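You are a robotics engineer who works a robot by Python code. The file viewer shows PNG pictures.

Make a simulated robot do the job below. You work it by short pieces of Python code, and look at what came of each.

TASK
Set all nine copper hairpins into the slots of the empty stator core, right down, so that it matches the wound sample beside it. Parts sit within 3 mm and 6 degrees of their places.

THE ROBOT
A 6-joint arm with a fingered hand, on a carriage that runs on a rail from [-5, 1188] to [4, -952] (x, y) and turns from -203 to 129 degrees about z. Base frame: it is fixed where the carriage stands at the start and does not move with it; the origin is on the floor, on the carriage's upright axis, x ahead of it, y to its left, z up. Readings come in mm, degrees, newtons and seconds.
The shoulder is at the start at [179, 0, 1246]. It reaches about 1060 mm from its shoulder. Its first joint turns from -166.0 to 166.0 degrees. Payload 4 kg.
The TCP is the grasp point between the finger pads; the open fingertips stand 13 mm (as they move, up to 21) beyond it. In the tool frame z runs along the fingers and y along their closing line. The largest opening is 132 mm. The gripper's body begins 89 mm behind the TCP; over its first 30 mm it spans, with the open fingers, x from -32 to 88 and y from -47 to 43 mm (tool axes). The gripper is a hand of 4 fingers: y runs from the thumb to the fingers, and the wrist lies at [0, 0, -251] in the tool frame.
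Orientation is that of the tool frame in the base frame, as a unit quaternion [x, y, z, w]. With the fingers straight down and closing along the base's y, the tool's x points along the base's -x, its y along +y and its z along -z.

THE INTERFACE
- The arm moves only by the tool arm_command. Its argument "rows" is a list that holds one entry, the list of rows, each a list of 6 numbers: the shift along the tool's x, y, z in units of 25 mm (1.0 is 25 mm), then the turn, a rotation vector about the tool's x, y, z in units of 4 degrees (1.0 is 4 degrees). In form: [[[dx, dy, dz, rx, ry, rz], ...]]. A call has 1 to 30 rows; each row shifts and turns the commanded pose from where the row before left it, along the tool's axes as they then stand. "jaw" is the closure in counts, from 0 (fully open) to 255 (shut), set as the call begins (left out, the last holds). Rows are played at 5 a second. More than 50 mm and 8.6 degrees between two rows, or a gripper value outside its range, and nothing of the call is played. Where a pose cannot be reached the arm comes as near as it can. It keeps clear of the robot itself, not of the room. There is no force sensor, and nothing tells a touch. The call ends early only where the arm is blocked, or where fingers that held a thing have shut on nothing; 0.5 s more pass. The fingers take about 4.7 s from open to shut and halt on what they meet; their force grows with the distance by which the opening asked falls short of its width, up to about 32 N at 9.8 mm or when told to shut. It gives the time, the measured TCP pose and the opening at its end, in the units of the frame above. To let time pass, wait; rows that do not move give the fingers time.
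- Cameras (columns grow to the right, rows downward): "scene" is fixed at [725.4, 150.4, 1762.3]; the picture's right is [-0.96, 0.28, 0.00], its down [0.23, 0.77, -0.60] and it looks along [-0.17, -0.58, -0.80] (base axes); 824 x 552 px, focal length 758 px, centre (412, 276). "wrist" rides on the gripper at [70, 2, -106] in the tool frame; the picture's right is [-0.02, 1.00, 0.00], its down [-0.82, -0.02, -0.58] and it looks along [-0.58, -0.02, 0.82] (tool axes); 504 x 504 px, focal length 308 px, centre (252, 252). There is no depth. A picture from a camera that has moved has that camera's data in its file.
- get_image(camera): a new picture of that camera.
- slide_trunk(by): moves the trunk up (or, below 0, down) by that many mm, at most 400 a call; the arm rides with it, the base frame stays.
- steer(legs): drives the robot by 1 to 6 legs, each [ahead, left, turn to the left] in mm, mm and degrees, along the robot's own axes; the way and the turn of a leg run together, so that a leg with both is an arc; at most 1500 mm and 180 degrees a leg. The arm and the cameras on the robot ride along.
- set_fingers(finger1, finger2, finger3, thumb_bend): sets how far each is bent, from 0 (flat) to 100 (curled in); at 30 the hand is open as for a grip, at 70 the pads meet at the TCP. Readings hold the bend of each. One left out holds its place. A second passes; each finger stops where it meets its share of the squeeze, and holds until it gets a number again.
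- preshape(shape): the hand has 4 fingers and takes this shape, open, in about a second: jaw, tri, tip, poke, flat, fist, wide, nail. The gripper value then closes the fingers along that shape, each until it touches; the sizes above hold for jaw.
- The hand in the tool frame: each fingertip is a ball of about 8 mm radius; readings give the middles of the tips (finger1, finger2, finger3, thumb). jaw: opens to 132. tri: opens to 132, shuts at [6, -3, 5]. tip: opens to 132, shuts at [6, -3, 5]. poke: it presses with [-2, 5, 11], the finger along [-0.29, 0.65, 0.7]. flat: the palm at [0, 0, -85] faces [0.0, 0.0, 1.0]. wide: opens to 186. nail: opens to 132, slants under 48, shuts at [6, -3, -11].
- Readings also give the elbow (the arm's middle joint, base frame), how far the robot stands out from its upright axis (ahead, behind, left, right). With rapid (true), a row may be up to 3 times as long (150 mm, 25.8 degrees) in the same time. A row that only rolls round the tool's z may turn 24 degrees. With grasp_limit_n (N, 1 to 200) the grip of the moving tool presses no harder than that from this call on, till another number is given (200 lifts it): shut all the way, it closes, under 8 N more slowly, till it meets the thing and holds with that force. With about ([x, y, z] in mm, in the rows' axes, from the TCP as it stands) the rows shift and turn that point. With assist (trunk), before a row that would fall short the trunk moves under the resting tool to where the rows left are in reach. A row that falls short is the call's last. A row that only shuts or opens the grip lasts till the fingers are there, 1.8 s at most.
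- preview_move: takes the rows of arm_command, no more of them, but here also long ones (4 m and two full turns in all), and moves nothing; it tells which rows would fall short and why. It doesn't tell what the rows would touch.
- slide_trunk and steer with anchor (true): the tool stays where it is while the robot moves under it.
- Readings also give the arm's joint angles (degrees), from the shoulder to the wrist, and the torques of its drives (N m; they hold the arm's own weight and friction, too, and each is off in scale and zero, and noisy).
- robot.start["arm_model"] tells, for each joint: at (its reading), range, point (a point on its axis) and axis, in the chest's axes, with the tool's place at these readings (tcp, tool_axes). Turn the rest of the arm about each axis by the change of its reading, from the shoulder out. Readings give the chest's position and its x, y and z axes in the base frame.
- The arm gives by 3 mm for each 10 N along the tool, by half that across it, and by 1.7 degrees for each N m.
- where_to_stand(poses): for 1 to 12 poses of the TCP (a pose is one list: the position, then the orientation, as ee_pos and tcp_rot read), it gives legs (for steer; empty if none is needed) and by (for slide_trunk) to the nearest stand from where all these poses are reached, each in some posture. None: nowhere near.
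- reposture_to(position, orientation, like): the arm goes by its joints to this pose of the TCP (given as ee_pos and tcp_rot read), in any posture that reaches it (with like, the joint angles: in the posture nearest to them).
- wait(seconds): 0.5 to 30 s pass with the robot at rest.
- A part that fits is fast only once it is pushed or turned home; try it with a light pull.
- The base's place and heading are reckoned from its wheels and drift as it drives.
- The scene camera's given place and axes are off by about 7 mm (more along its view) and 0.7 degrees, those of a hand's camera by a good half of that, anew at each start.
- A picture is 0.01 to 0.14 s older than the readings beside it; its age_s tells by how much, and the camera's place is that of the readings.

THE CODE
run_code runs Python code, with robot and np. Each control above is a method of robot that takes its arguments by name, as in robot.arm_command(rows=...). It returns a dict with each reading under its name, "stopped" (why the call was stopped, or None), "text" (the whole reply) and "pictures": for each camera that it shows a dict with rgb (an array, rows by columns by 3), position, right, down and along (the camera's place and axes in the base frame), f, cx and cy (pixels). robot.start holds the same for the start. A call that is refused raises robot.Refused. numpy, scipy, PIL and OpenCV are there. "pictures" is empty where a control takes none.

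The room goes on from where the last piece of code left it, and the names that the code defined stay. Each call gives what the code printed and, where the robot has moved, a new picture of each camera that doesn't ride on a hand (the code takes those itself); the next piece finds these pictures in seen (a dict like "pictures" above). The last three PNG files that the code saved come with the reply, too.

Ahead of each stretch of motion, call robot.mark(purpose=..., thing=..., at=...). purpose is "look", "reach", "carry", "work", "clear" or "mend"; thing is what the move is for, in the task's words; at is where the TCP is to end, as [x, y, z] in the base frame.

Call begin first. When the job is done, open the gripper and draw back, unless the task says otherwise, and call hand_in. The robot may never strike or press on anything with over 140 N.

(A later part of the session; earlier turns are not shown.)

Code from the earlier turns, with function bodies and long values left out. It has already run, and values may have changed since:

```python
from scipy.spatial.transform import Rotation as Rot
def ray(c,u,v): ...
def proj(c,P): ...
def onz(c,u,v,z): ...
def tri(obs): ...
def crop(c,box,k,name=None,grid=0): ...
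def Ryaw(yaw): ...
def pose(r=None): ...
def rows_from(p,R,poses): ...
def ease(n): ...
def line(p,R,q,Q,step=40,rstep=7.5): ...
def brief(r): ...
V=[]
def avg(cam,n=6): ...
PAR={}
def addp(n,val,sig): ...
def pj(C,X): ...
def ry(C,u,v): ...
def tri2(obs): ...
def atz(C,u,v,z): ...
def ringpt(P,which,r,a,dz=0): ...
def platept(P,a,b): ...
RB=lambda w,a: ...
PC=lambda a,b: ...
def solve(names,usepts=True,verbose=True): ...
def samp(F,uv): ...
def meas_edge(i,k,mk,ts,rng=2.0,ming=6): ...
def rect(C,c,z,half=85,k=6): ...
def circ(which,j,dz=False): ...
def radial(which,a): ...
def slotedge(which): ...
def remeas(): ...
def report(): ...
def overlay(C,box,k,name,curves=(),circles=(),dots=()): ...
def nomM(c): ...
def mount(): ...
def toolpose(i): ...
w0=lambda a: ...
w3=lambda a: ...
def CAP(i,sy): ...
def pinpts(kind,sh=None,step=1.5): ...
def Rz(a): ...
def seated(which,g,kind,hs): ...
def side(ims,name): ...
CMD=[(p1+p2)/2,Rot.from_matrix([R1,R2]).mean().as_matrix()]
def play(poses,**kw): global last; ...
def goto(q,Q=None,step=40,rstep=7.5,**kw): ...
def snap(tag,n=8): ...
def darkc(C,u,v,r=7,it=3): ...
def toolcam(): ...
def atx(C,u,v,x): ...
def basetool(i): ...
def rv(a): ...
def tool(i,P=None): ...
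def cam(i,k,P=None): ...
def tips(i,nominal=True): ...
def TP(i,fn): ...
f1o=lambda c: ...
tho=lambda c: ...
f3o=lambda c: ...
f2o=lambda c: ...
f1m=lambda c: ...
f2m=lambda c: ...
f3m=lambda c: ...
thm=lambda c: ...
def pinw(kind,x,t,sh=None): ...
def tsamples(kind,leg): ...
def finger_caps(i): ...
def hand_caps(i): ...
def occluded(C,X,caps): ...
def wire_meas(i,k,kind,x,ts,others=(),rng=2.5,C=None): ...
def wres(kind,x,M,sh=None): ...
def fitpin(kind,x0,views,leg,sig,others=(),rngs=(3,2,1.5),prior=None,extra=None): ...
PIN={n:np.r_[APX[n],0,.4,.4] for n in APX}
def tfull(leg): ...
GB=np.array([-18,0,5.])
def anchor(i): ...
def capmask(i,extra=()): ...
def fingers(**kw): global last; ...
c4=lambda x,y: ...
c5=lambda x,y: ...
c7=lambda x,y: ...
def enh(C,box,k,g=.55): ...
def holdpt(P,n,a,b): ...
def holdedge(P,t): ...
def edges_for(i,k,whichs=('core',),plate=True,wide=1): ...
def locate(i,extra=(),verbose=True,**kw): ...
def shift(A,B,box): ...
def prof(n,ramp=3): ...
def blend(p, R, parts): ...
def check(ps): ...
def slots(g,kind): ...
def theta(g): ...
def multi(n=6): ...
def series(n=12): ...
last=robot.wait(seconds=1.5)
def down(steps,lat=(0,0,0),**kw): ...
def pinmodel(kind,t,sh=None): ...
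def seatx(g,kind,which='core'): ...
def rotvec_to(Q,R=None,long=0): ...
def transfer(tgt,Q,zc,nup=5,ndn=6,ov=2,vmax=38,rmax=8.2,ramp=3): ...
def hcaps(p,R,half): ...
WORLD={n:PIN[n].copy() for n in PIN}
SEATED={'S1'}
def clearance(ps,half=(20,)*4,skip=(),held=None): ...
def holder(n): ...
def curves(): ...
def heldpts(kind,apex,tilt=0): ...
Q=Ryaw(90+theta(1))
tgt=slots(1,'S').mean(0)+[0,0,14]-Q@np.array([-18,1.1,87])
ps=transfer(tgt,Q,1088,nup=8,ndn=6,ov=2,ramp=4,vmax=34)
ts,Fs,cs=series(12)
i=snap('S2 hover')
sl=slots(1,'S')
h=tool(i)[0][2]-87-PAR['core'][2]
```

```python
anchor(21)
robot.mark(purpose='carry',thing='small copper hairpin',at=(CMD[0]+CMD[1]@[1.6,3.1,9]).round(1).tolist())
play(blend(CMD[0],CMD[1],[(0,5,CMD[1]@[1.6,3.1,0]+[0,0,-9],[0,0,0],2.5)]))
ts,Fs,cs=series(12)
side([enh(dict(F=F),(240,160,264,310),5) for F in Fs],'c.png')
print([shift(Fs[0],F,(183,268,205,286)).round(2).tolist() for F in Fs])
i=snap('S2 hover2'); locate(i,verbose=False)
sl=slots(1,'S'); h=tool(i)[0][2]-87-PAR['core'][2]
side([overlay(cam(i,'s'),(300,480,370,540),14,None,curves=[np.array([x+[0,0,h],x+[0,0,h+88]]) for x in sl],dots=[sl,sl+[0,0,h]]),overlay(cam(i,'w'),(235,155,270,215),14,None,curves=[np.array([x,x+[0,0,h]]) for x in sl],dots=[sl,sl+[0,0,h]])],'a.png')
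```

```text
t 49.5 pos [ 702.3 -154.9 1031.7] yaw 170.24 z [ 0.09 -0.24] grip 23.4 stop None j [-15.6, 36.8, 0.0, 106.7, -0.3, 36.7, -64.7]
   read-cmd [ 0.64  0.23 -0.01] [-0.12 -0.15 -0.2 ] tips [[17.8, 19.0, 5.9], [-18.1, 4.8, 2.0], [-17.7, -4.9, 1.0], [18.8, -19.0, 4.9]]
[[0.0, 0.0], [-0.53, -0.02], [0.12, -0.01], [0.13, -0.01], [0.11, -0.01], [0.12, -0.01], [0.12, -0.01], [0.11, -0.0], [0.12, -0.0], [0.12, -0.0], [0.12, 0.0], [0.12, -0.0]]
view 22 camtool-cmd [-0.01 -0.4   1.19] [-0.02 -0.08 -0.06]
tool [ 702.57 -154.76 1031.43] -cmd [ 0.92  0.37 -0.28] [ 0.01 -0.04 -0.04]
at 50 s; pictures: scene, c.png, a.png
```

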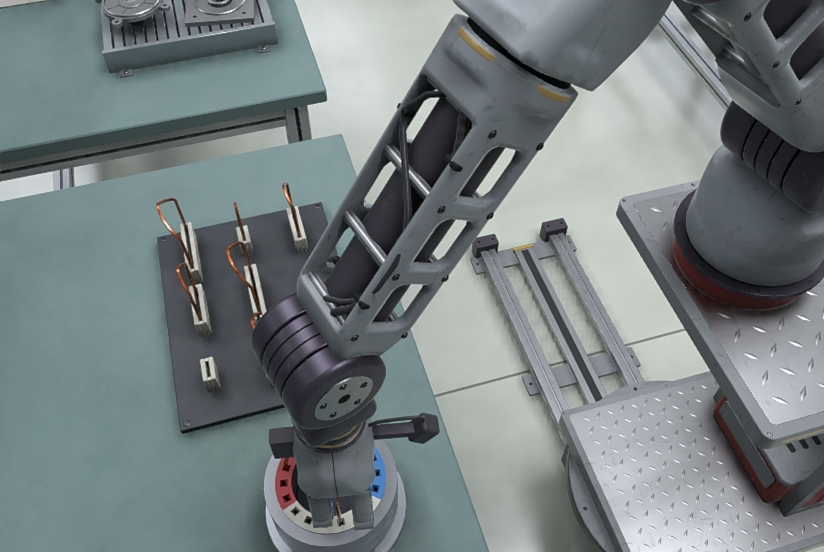

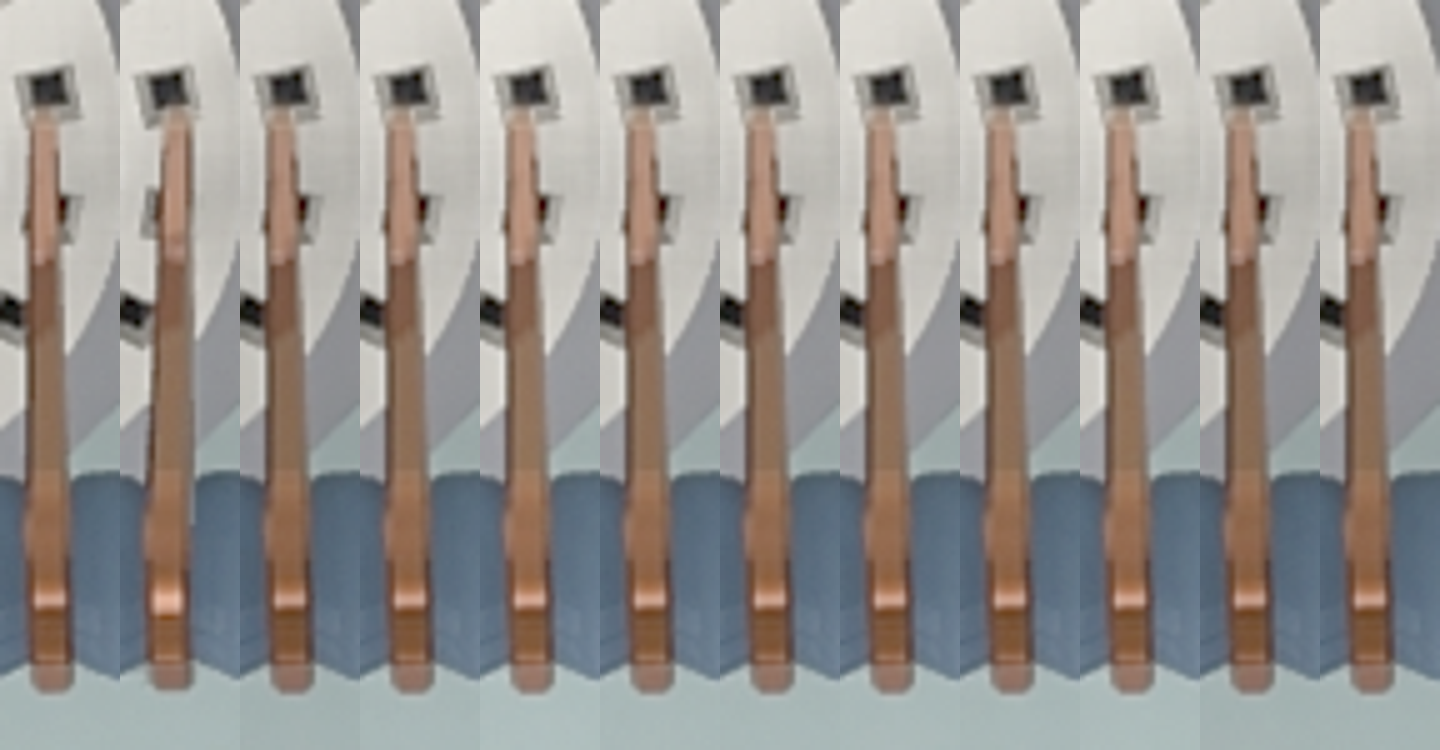

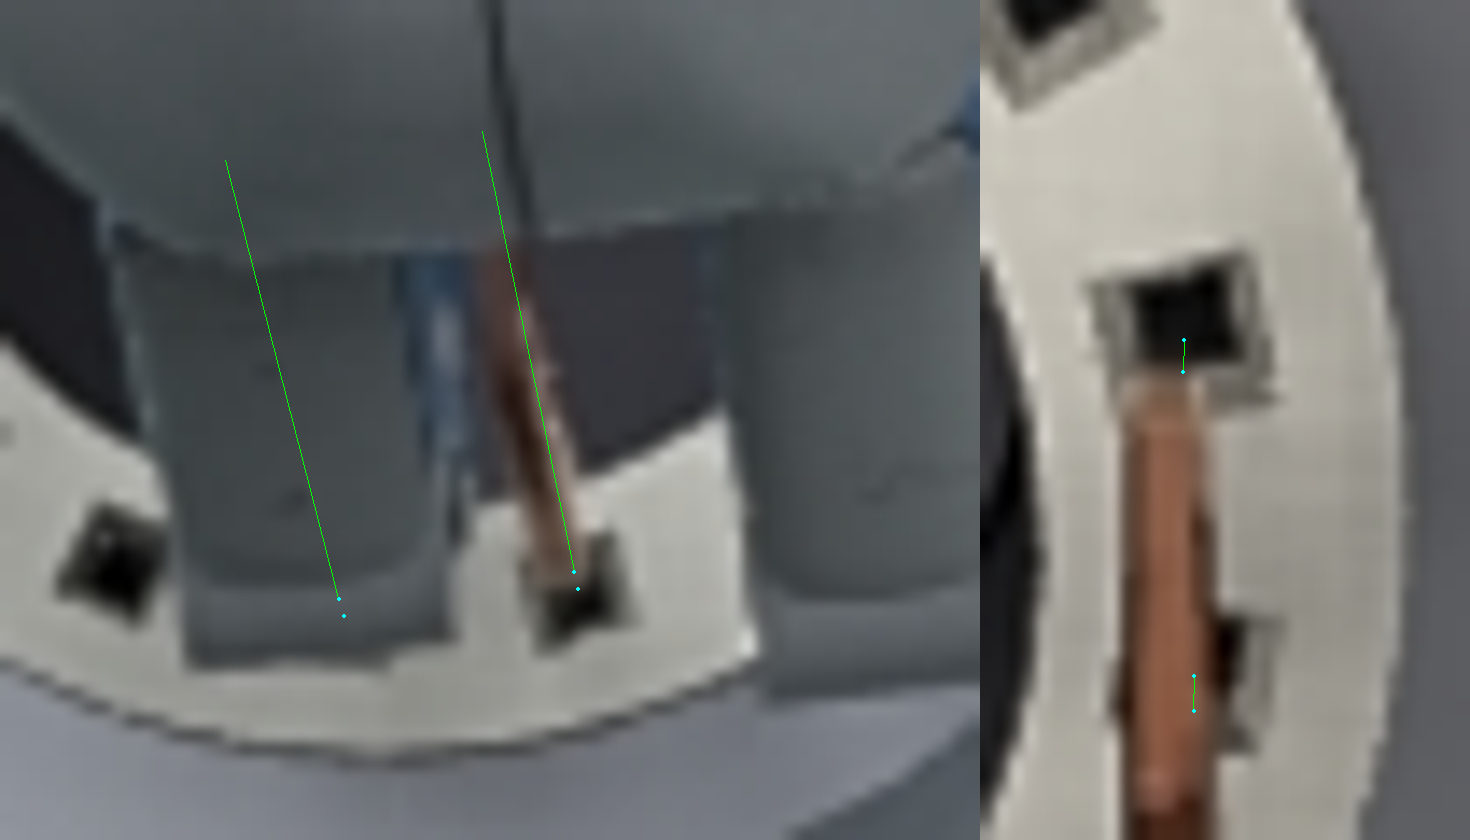

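```python
anchor(22)
robot.mark(purpose='carry',thing='small copper hairpin',at=(CMD[0]-[0,0,20]).round(1).tolist())
down([1.5,2.5,3,4,5,4],lat=CMD[1]@[.9,-.2,0])
i=snap('S2 in'); locate(i,verbose=False)
side([enh(V[j]['w'],(215,150,290,340),5) for j in (22,23)]+[crop(V[i]['s'],(300,470,370,550),10)],'a.png')
```

```text
t 51.3 pos [ 700.8 -153.2 1012.4] yaw 170.24 z [ 0.09 -0.24] grip 23.4 stop None j [-15.7, 38.6, 0.0, 107.2, -0.3, 34.3, -64.6]
   read-cmd [-0.85  1.6   0.96] [-0.13 -0.11 -0.16] tips [[17.8, 19.0, 5.9], [-18.1, 4.8, 2.0], [-17.7, -4.9, 1.0], [18.8, -19.0, 4.9]]
view 23 camtool-cmd [-0.97  1.29  1.12] [-0.04 -0.    0.01]
tool [ 700.77 -154.36 1011.87] -cmd [-0.88  0.45  0.43] [-0.02 -0.02 -0.05]
at 51 s; pictures: scene, a.png
```

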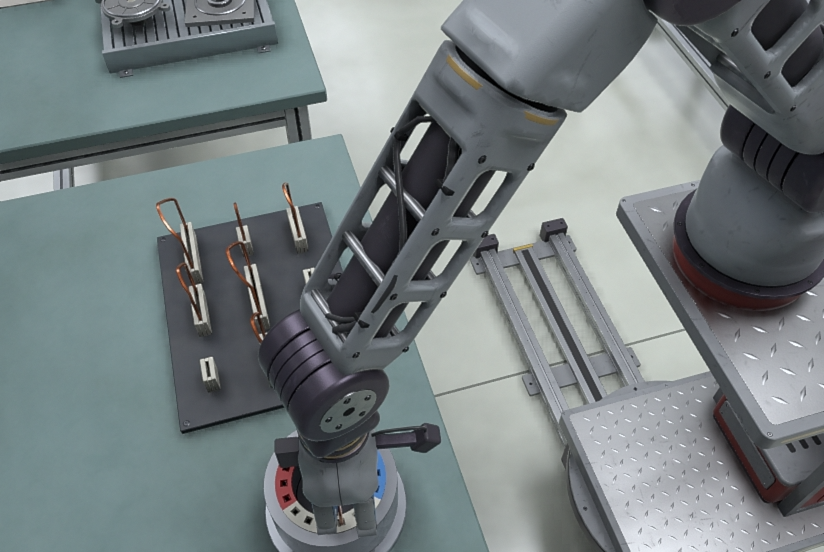

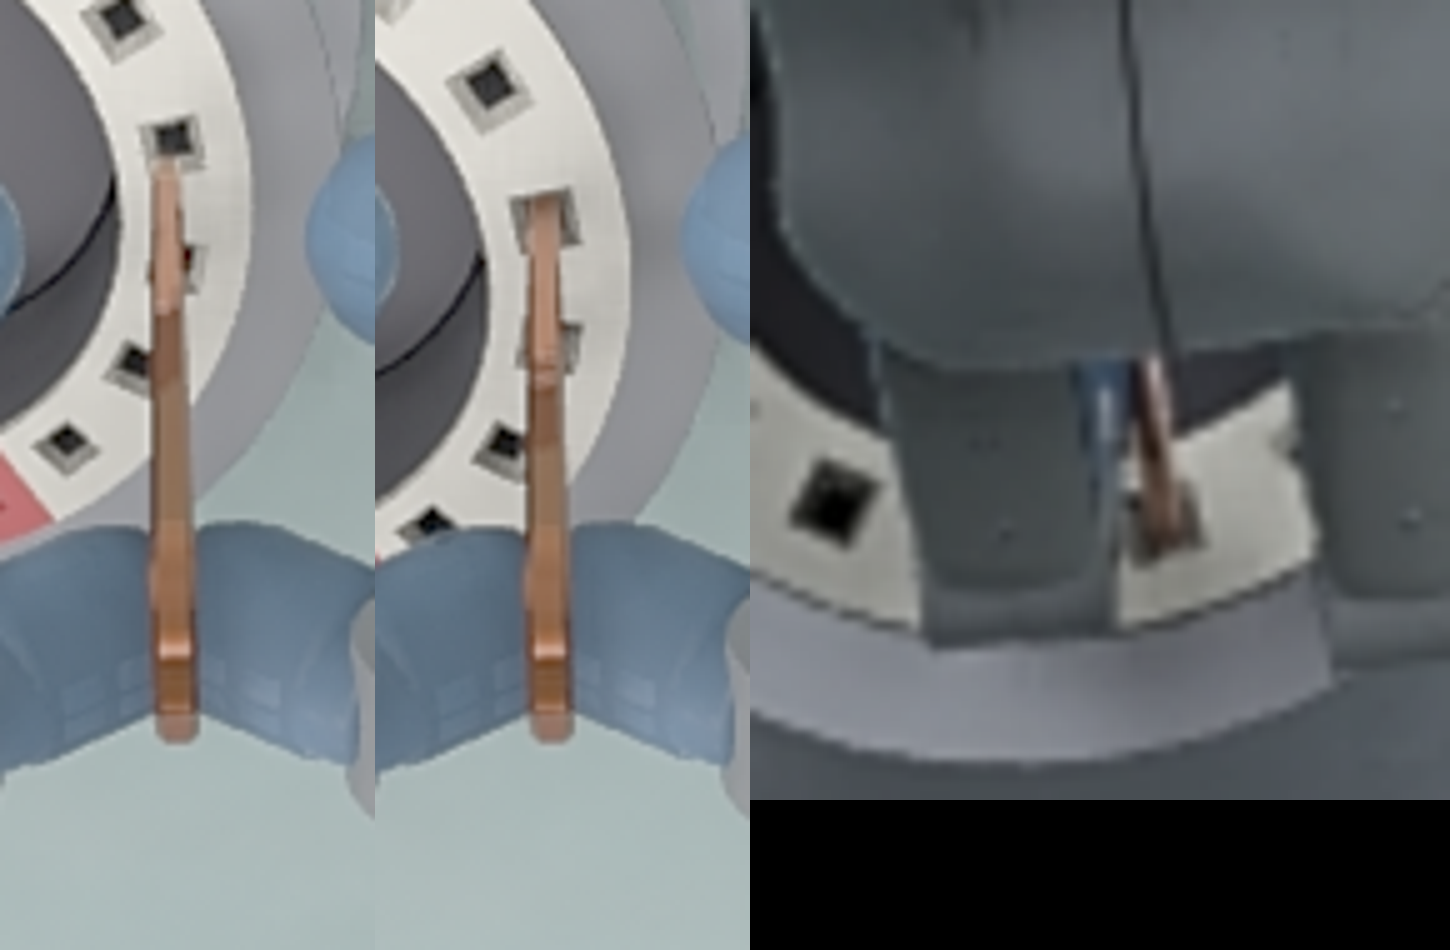

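```python
import re,ast
def cmdpose(n=10):
    rs=np.random.RandomState(1); D=rs.uniform(-1,1,(n,3))*[150,150,60]+[0,0,-70]; Y=[]
    for d in D:
        t=robot.preview_move(rows=[[[*map(float,d/25),0,0,0]]])['text']
        m=re.search(r'\(base frame\): (\[\[.*\]\])',t)
        Y.append(np.mean(ast.literal_eval(m.group(1)),0) if m else [np.nan]*3)
    Y=np.array(Y); ok=~np.isnan(Y[:,0]); X=D[ok]+np.mean(last['fingertips'],0); Y=Y[ok]
    R=Rot.align_vectors(Y-Y.mean(0),X-X.mean(0))[0].as_matrix(); p=Y.mean(0)-R@X.mean(0)
    return p,R,np.abs(p+X@R.T-Y).max()
def cmpcmd(i):
    p,R,e=cmdpose(); q,Q=tool(i); V[i]['pc']=(p,R)
    print('preview base',p,'err %.2f'%e,'true-base',q-p,rotvec_to(Q,R),'read-base',pose()[0]-p,rotvec_to(pose()[1],R))
cmpcmd(23)
anchor(23)
tgt=slots(1,'S').mean(0)-CMD[1]@[-18,.3,0]; tgt[2]=957
pred=V[23]['pc'][0]+V[23]['pc'][1]@CMD[1].T@(tgt-CMD[0]); print('pred base',pred)
robot.mark(purpose='carry',thing='small copper hairpin',at=tgt.round(1).tolist())
goto(tgt,step=11)
robot.mark(purpose='clear',thing='small copper hairpin',at=tgt.round(1).tolist())
play([(CMD[0].copy(),CMD[1])],jaw=212)
i=snap('S2 rel'); locate(i,verbose=False); cmpcmd(i)
WORLD['S2']=seatx(1,'S'); SEATED.add('S2')
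overlay(cam(i,'w'),(170,170,340,320),7,'a.png',curves=curves())
```

```text
preview base [ 700.38 -153.57 1012.21] err 0.36 true-base [ 0.39 -0.79 -0.34] [0.01 0.06 0.12] read-base [0.42 0.37 0.19] [-0.1  -0.02  0.  ]
pred base [ 701.61 -155.11  957.34]
t 53.1 pos [ 701.  -154.2  957.8] yaw 170.24 z [ 0.09 -0.24] grip 23.4 stop None j [-15.6, 44.5, 0.0, 106.9, -0.4, 28.7, -64.6]
   read-cmd [-0.94  1.69  0.8 ] [-0.11 -0.09 -0.12] tips [[17.8, 19.0, 5.9], [-18.1, 4.8, 2.0], [-17.7, -4.9, 1.0], [18.8, -19.0, 4.9]]
t 53.9 pos [ 700.9 -154.3  958.1] yaw 170.24 z [ 0.09 -0.24] grip 23.3 stop None j [-15.6, 44.5, 0.0, 106.9, -0.4, 28.7, -64.6]
   read-cmd [-1.04  1.59  1.1 ] [-0.11 -0.09 -0.12] tips [[17.8, 19.0, 5.9], [-18.6, 20.4, 5.5], [-18.0, -20.0, 5.3], [18.8, -19.0, 4.9]]
view 24 camtool-cmd [-0.46  1.09  0.65] [ 0.08 -0.09  0.08]
tool [ 701.61 -155.12  957.44] -cmd [-0.32  0.77  0.44] [-0.01 -0.03  0.1 ]
preview base [ 701.39 -155.25  957.41] err 0.37 true-base [0.22 0.13 0.02] [-0.01  0.04  0.2 ] read-base [-0.49  0.95  0.69] [-0.11 -0.02 -0.01]
at 54 s; pictures: scene, a.png
```

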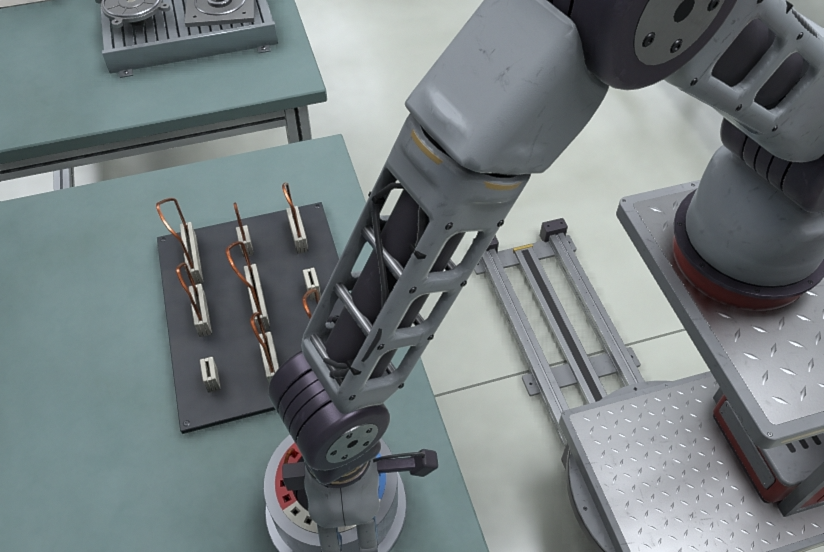

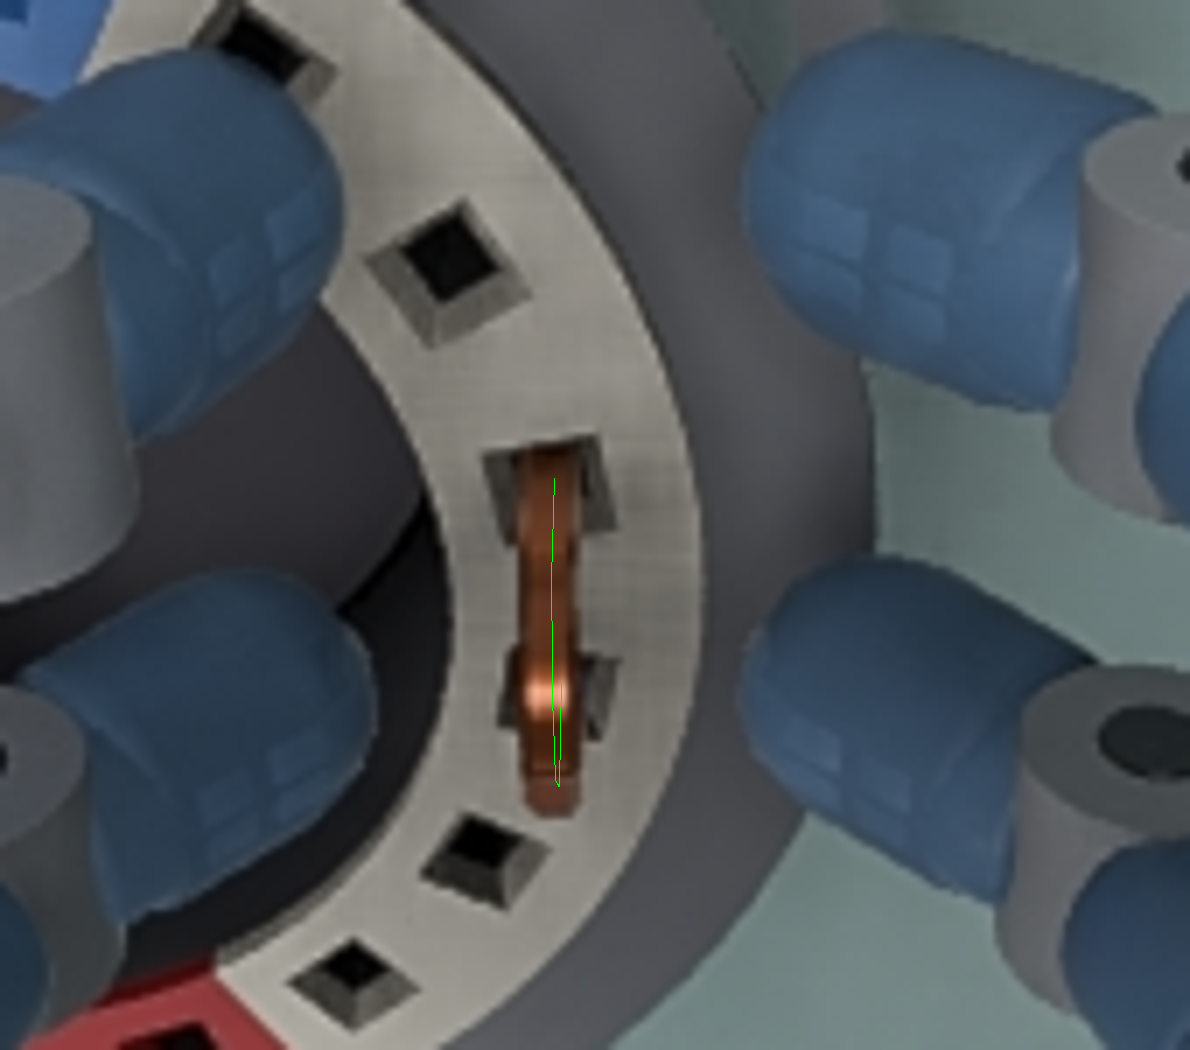

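```python
def sync():
    p,R,e=cmdpose(24); print('sync',p-CMD[0],rotvec_to(R)); CMD[0],CMD[1]=p,R
sync()
Q=Ryaw(90.3); c=holder('S3'); print(c,PIN['S3'])
g=np.array([c[0],c[1]-.2,954.9-7.5])-Q@GB
ps=transfer(g,Q,1022,vmax=42); check(ps); assert clearance(ps)>4
robot.mark(purpose='reach',thing='small copper hairpin',at=g.round(1).tolist())
play(ps)
i=snap('S3 at'); locate(i,verbose=False)
side([overlay(cam(i,'w'),(0,0,504,504),2,None,curves=curves(),dots=[tips(i)]),overlay(cam(i,'w'),(205,150,295,318),6,None,circles=[(x,8) for x in tips(i)],dots=[tips(i)],curves=curves())],'a.png')
```

```text
sync [-0.54  0.67  0.39] [ 0.01 -0.06 -0.11]
[ 752.76 -635.64  891.88] [ 753.95 -636.08  955.14   -0.09   -0.18    0.83]
21 rows; max 41.00570534185822 7.043027149156482
every row is in reach
clearance {'L1': 22.4, 'S2': 8.9, 'M3': 10.6, 'L2': 21.2, 'S3': 7.8}
t 58.4 pos [ 752.5 -617.5  953.7] yaw 90.32 z [ 0.   -0.16] grip 23.2 stop None j [29.1, 55.3, 0.0, 82.0, -0.1, 42.7, -29.3]
   read-cmd [-0.17  0.34  1.3 ] [-0.16 -0.    0.02] tips [[17.8, 19.0, 5.9], [-17.9, 18.7, 5.2], [-18.0, -19.1, 5.4], [18.8, -19.0, 4.9]]
view 25 camtool-cmd [ 0.41 -0.05  1.5 ] [-0.15 -0.19 -0.14]
tool [ 752.84 -617.11  954.36] -cmd [0.18 0.73 1.96] [-0.14 -0.11 -0.12]
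at 58 s; pictures: scene, a.png
```

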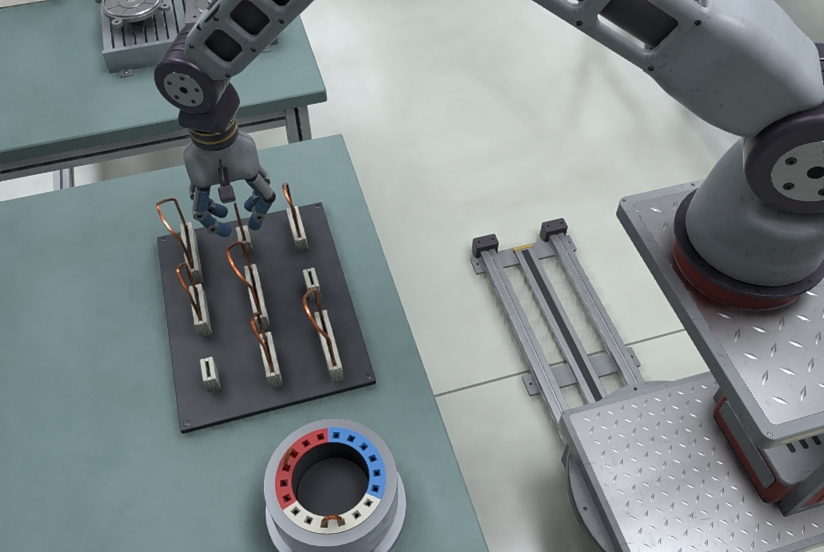

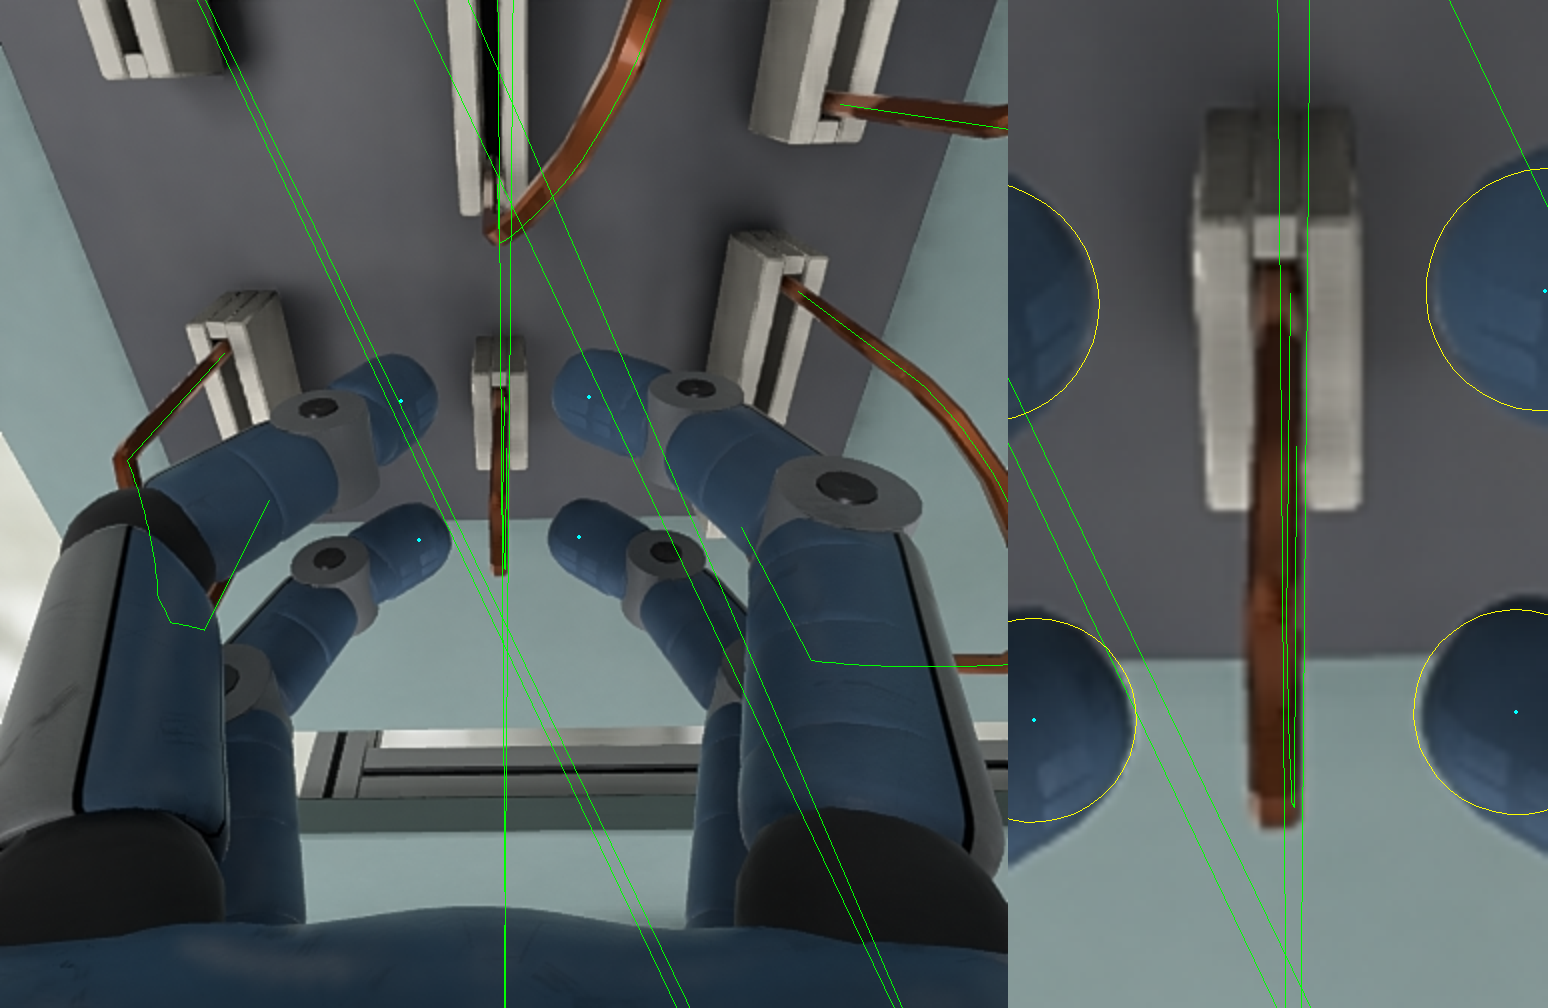

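```python
r=fingers(finger2=73,finger3=73)
ts,Fs,cs=series(6)
print([shift(Fs[0],F,(183,268,205,286)).round(2).tolist() for F in Fs])
i=snap('S3 grip'); locate(i,verbose=False)
side([enh(V[j]['w'],(215,140,285,320),6) for j in (19,20,25,26)],'a.png')
```

```text
t 59.7 pos [ 752.4 -617.4  954. ] yaw 90.32 z [ 0.   -0.16] grip 23.5 stop None j [29.1, 55.2, 0.0, 82.0, -0.1, 42.7, -29.3]
   bend [63.0, 72.0, 72.0, 63.0] tips [[17.8, 19.0, 5.9], [-18.0, 5.0, 2.9], [-18.2, -6.1, 2.8], [18.8, -19.0, 4.9]]
[[0.0, 0.0], [0.01, -0.0], [0.02, -0.01], [0.01, -0.01], [0.0, -0.01], [0.01, -0.01]]
view 26 camtool-cmd [ 0.35 -0.06  1.81] [-0.15 -0.21 -0.14]
tool [ 752.7  -617.1   954.47] -cmd [0.04 0.75 2.07] [-0.15 -0.14 -0.11]
at 60 s; pictures: scene, a.png
```

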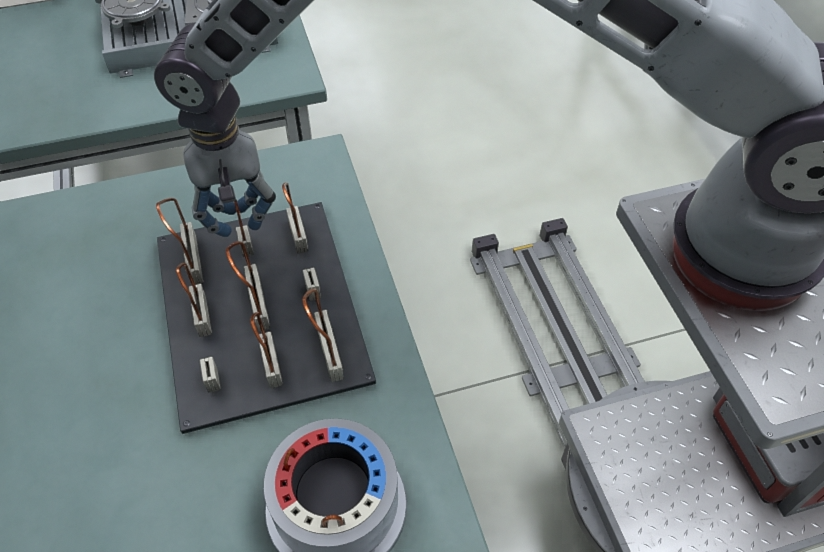

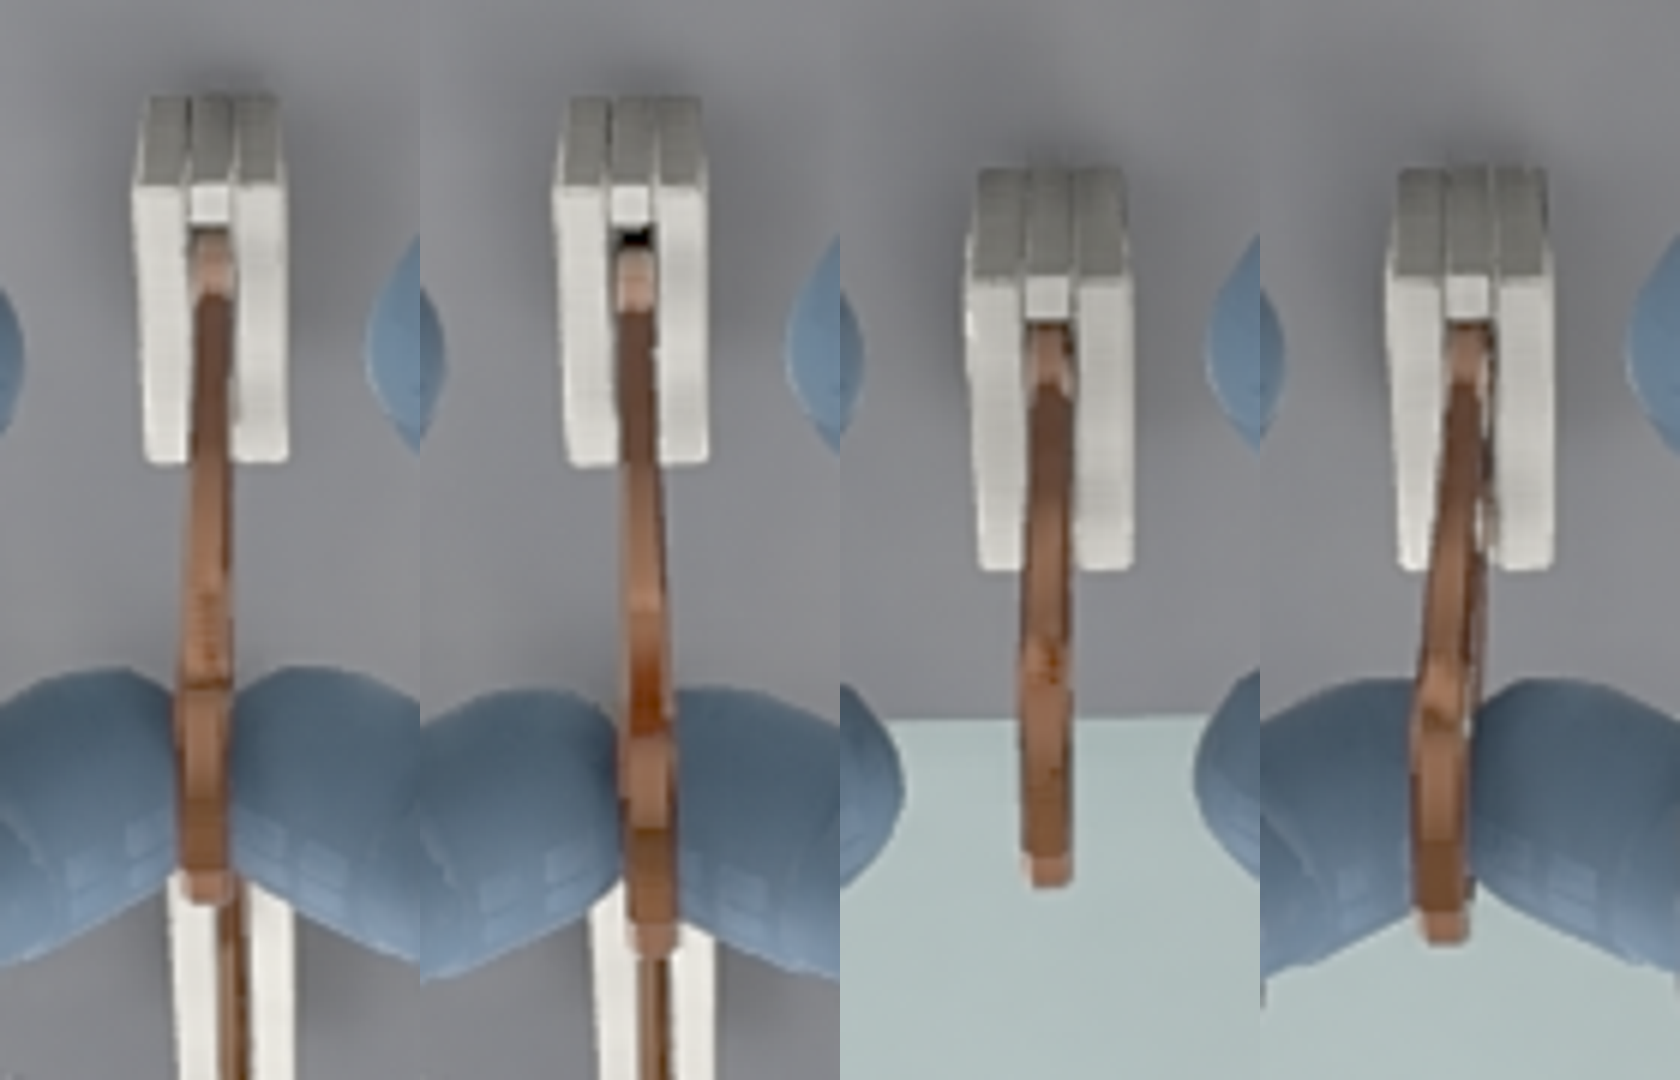

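```python
Q=Ryaw(90+theta(2)); tgt=slots(2,'S').mean(0)+[0,0,10]-Q@np.array([-18,-.5,88])
d=tgt-CMD[0]; w_=rotvec_to(Q); zc=1090
ps=blend(CMD[0],CMD[1],[(0,8,[0,0,zc-CMD[0][2]],[0,0,0],3),(4,25,[0,0,0],w_,4),(6,20,[d[0],d[1],0],[0,0,0],5),(22,8,[0,0,tgt[2]-zc],[0,0,0],4)])
check(ps); assert clearance(ps,skip=['S3'],held=heldpts('S',[-18,-1,-7]))>6
robot.mark(purpose='carry',thing='small copper hairpin',at=tgt.round(1).tolist())
play(ps)
ts,Fs,cs=series(12)
side([enh(dict(F=F),(236,160,264,310),5) for F in Fs[:10]],'c.png')
print([shift(Fs[0],F,(183,268,205,286)).round(2).tolist() for F in Fs])
i=snap('S3 hover'); locate(i,verbose=False)
sl=slots(2,'S'); h=tool(i)[0][2]-88-PAR['core'][2]
side([crop(V[i]['w'],(0,0,504,504),2),overlay(cam(i,'w'),(232,155,267,215),16,None,curves=[np.array([x,x+[0,0,h]]) for x in sl],dots=[sl,sl+[0,0,h]])],'a.png')
overlay(cam(i,'s'),(300,370,440,500),7,'b.png',curves=[np.array([x+[0,0,h],x+[0,0,h+88]]) for x in sl],dots=[sl,sl+[0,0,h]])
```

```text
30 rows; max 25.713834814877146 7.451008622736
every row is in reach
clearance {'held-L1': 11.9, 'M3': 11.3, 'L2': 24.8}
t 66.2 pos [ 670.6 -242.3 1037.2] yaw -69.38 z [-0.2  -0.28] grip 23.5 stop None j [-6.5, 31.8, 0.0, 115.6, -0.4, 32.7, 166.2]
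   read-cmd [ 1.43  1.5  -1.31] [-0.28  0.2   0.21] tips [[17.8, 19.0, 5.9], [-18.2, 6.1, 3.6], [-17.7, -5.6, 3.3], [18.8, -19.0, 4.9]]
[[-0.0, 0.0], [-0.01, -0.01], [0.0, -0.0], [-0.01, -0.01], [0.0, -0.01], [0.01, -0.01], [-0.01, 0.0], [-0.0, -0.01], [-0.01, -0.01], [-0.0, -0.01], [0.01, -0.01], [0.01, -0.01]]
view 27 camtool-cmd [ 0.58  0.19 -0.29] [-0.26  0.23  0.25]
tool [ 670.31 -243.81 1037.62] -cmd [ 1.13 -0.01 -0.89] [-0.27  0.15  0.23]
at 67 s; pictures: scene, c.png, a.png, b.png
```

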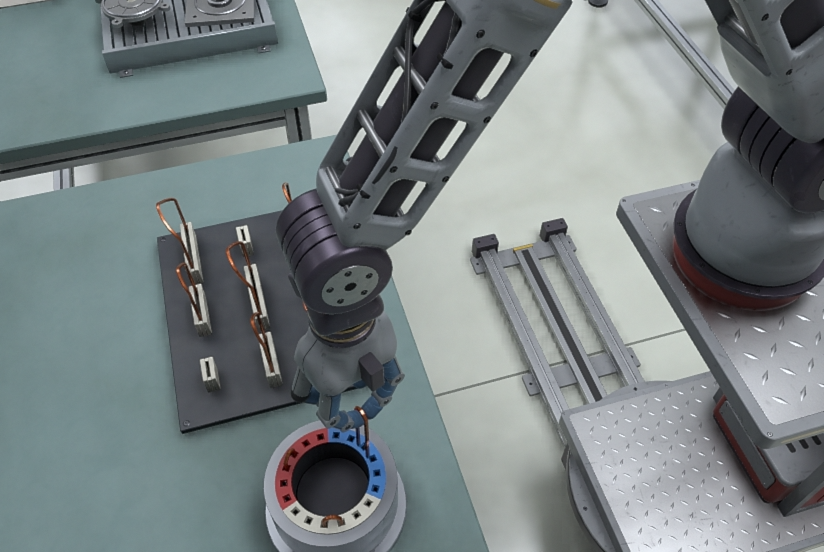

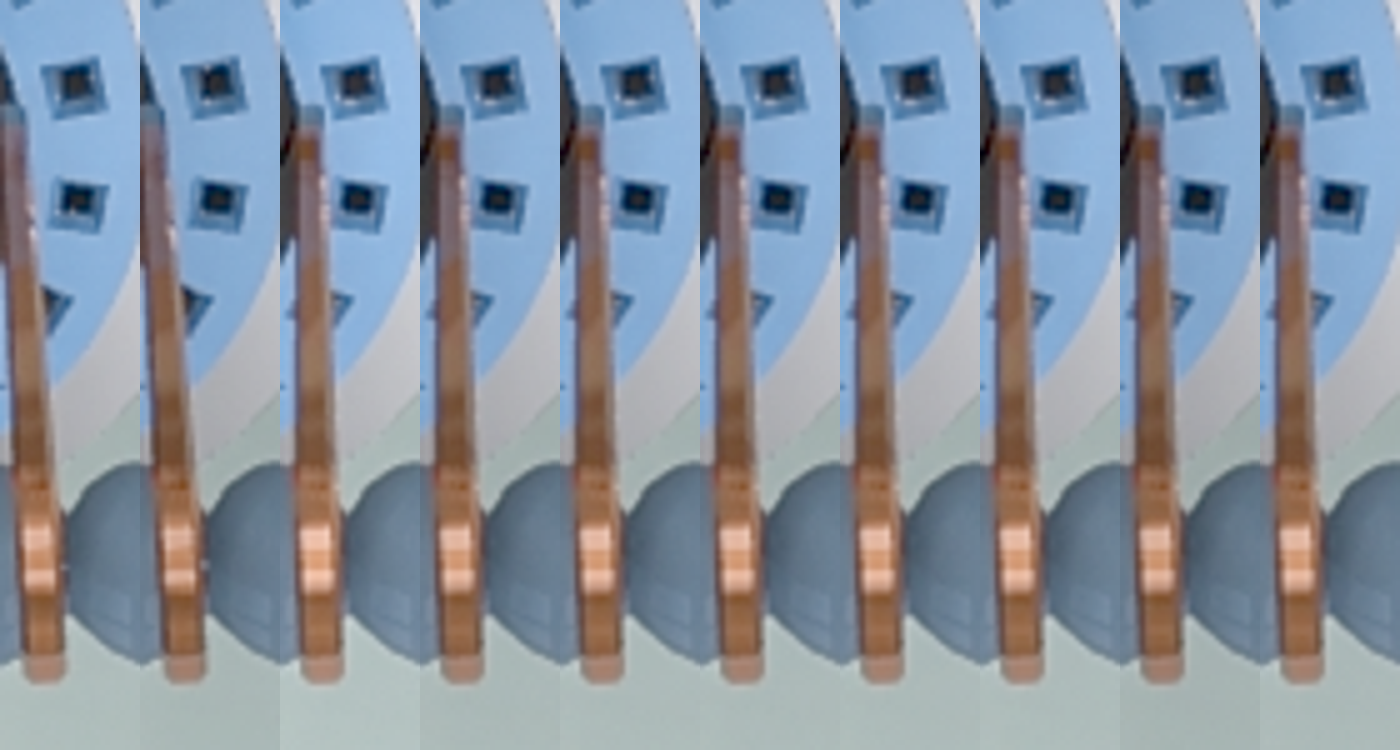

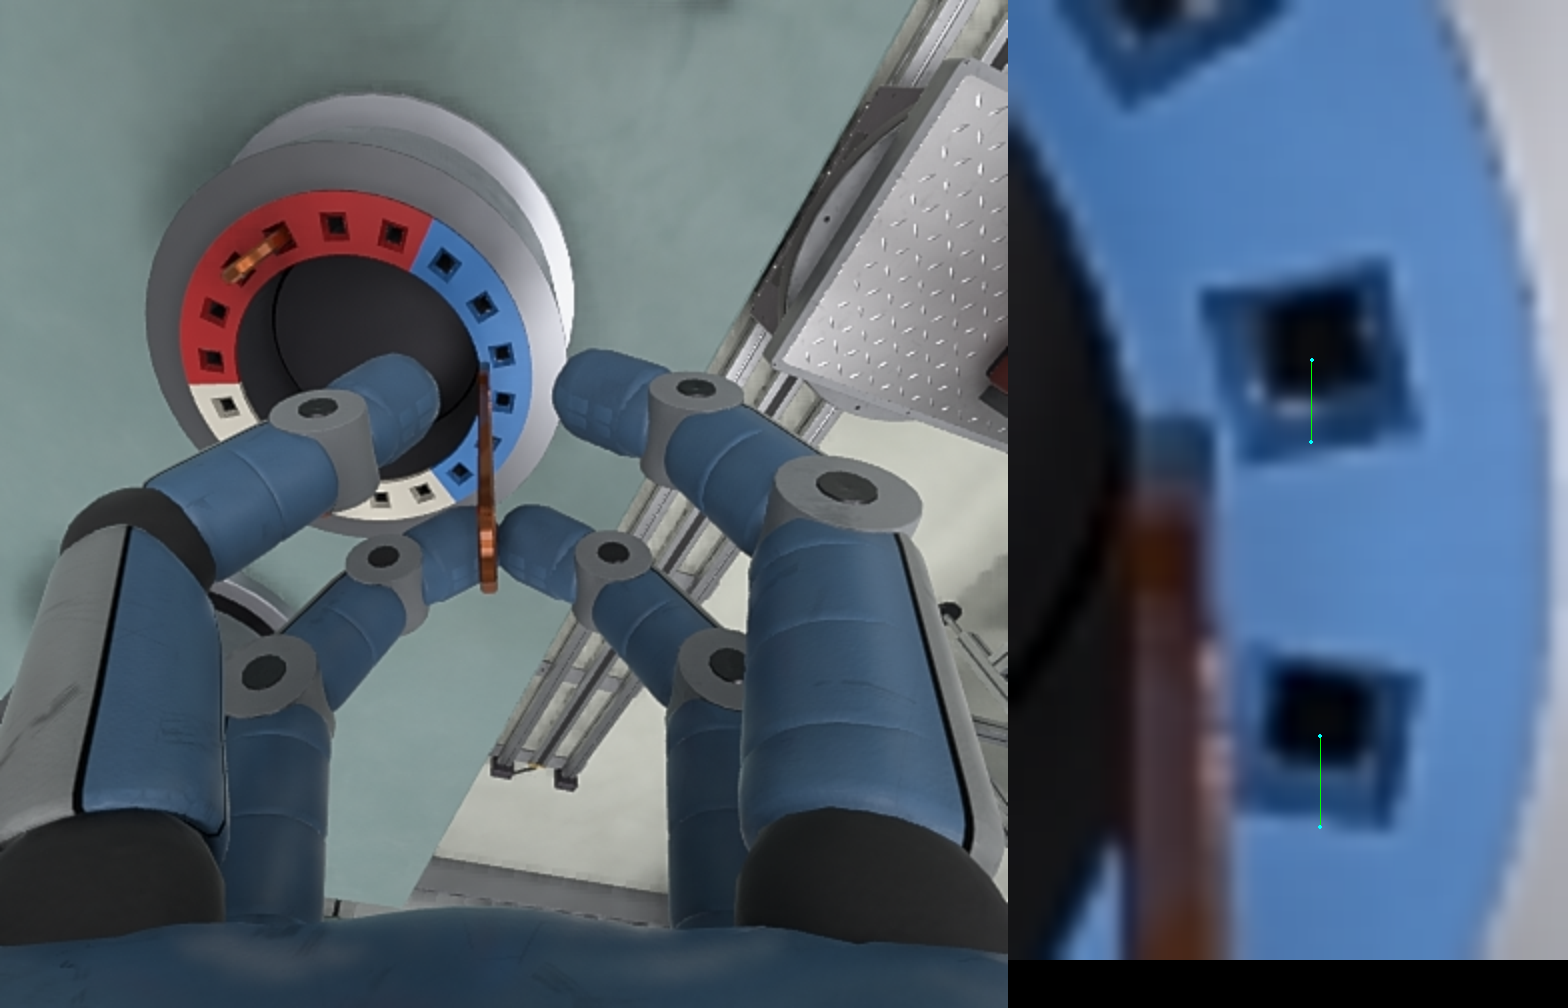

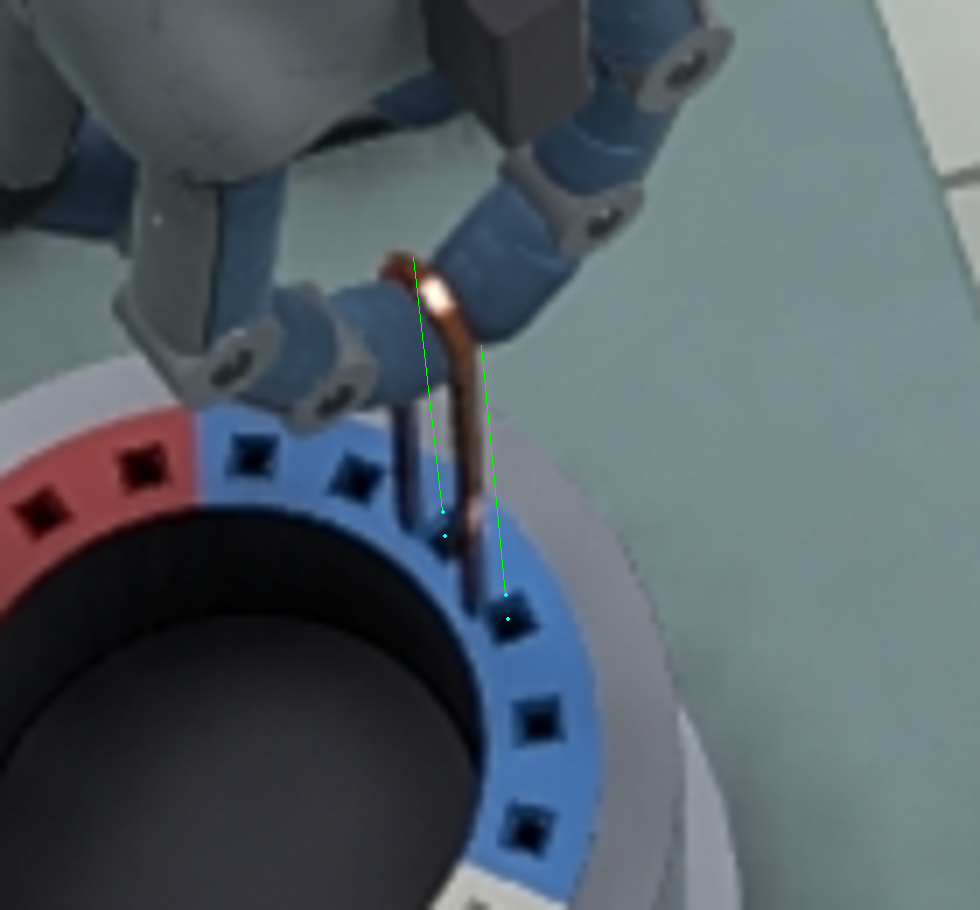

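```python
print([(c['taken'],c['pictures']['wrist']['age_s']) for c in cs][:5], cs[0]['text'])
robot.mark(purpose='carry',thing='small copper hairpin',at=(CMD[0]+CMD[1]@[-.5,5.5,3]).round(1).tolist())
play(blend(CMD[0],CMD[1],[(0,6,CMD[1]@[-.5,5.5,0]+[0,0,-3],[0,0,0],3)]))
ts,Fs,cs=series(10)
print([(c['taken'],c['pictures']['wrist']['age_s']) for c in cs])
side([enh(dict(F=F),(232,160,260,310),5) for F in Fs[:10]],'c.png')
print([shift(Fs[0],F,(183,268,205,286)).round(2).tolist() for F in Fs])
i=snap('S3 hover2'); locate(i,verbose=False)
sl=slots(2,'S'); h=tool(i)[0][2]-88-PAR['core'][2]
side([overlay(cam(i,'s'),(335,395,395,475),12,None,curves=[np.array([x+[0,0,h],x+[0,0,h+88]]) for x in sl],dots=[sl,sl+[0,0,h]]),overlay(cam(i,'w'),(228,155,263,215),16,None,curves=[np.array([x,x+[0,0,h]]) for x in sl],dots=[sl,sl+[0,0,h]])],'a.png')
```

```text
[('', 0.034), ('', 0.044), ('', 0.044), ('', 0.044), ('', 0.044)] taken
t 67.8 pos [ 663.9 -245.5 1035.4] yaw -69.38 z [-0.2  -0.28] grip 23.5 stop None j [-6.4, 31.5, 0.0, 116.9, -0.4, 31.7, 166.0]
   read-cmd [ 0.06 -0.26 -0.11] [-0.28  0.2   0.21] tips [[17.8, 19.0, 5.9], [-18.2, 6.1, 3.6], [-17.7, -5.6, 3.3], [18.8, -19.0, 4.9]]
[('', 0.032), ('', 0.042), ('', 0.041), ('', 0.041), ('', 0.041), ('', 0.041), ('', 0.041), ('', 0.041), ('', 0.041), ('', 0.041)]
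[[0.0, -0.0], [-0.01, 0.01], [-0.0, 0.01], [0.01, 0.01], [-0.01, 0.01], [-0.0, 0.01], [-0.0, 0.01], [0.0, 0.01], [-0.01, 0.01], [0.01, 0.01]]
view 28 camtool-cmd [-0.3  -0.28  0.06] [-0.28  0.17  0.18]
tool [ 663.95 -245.41 1035.02] -cmd [ 0.11 -0.17 -0.5 ] [-0.28  0.15  0.22]
at 68 s; pictures: scene, c.png, a.png
```

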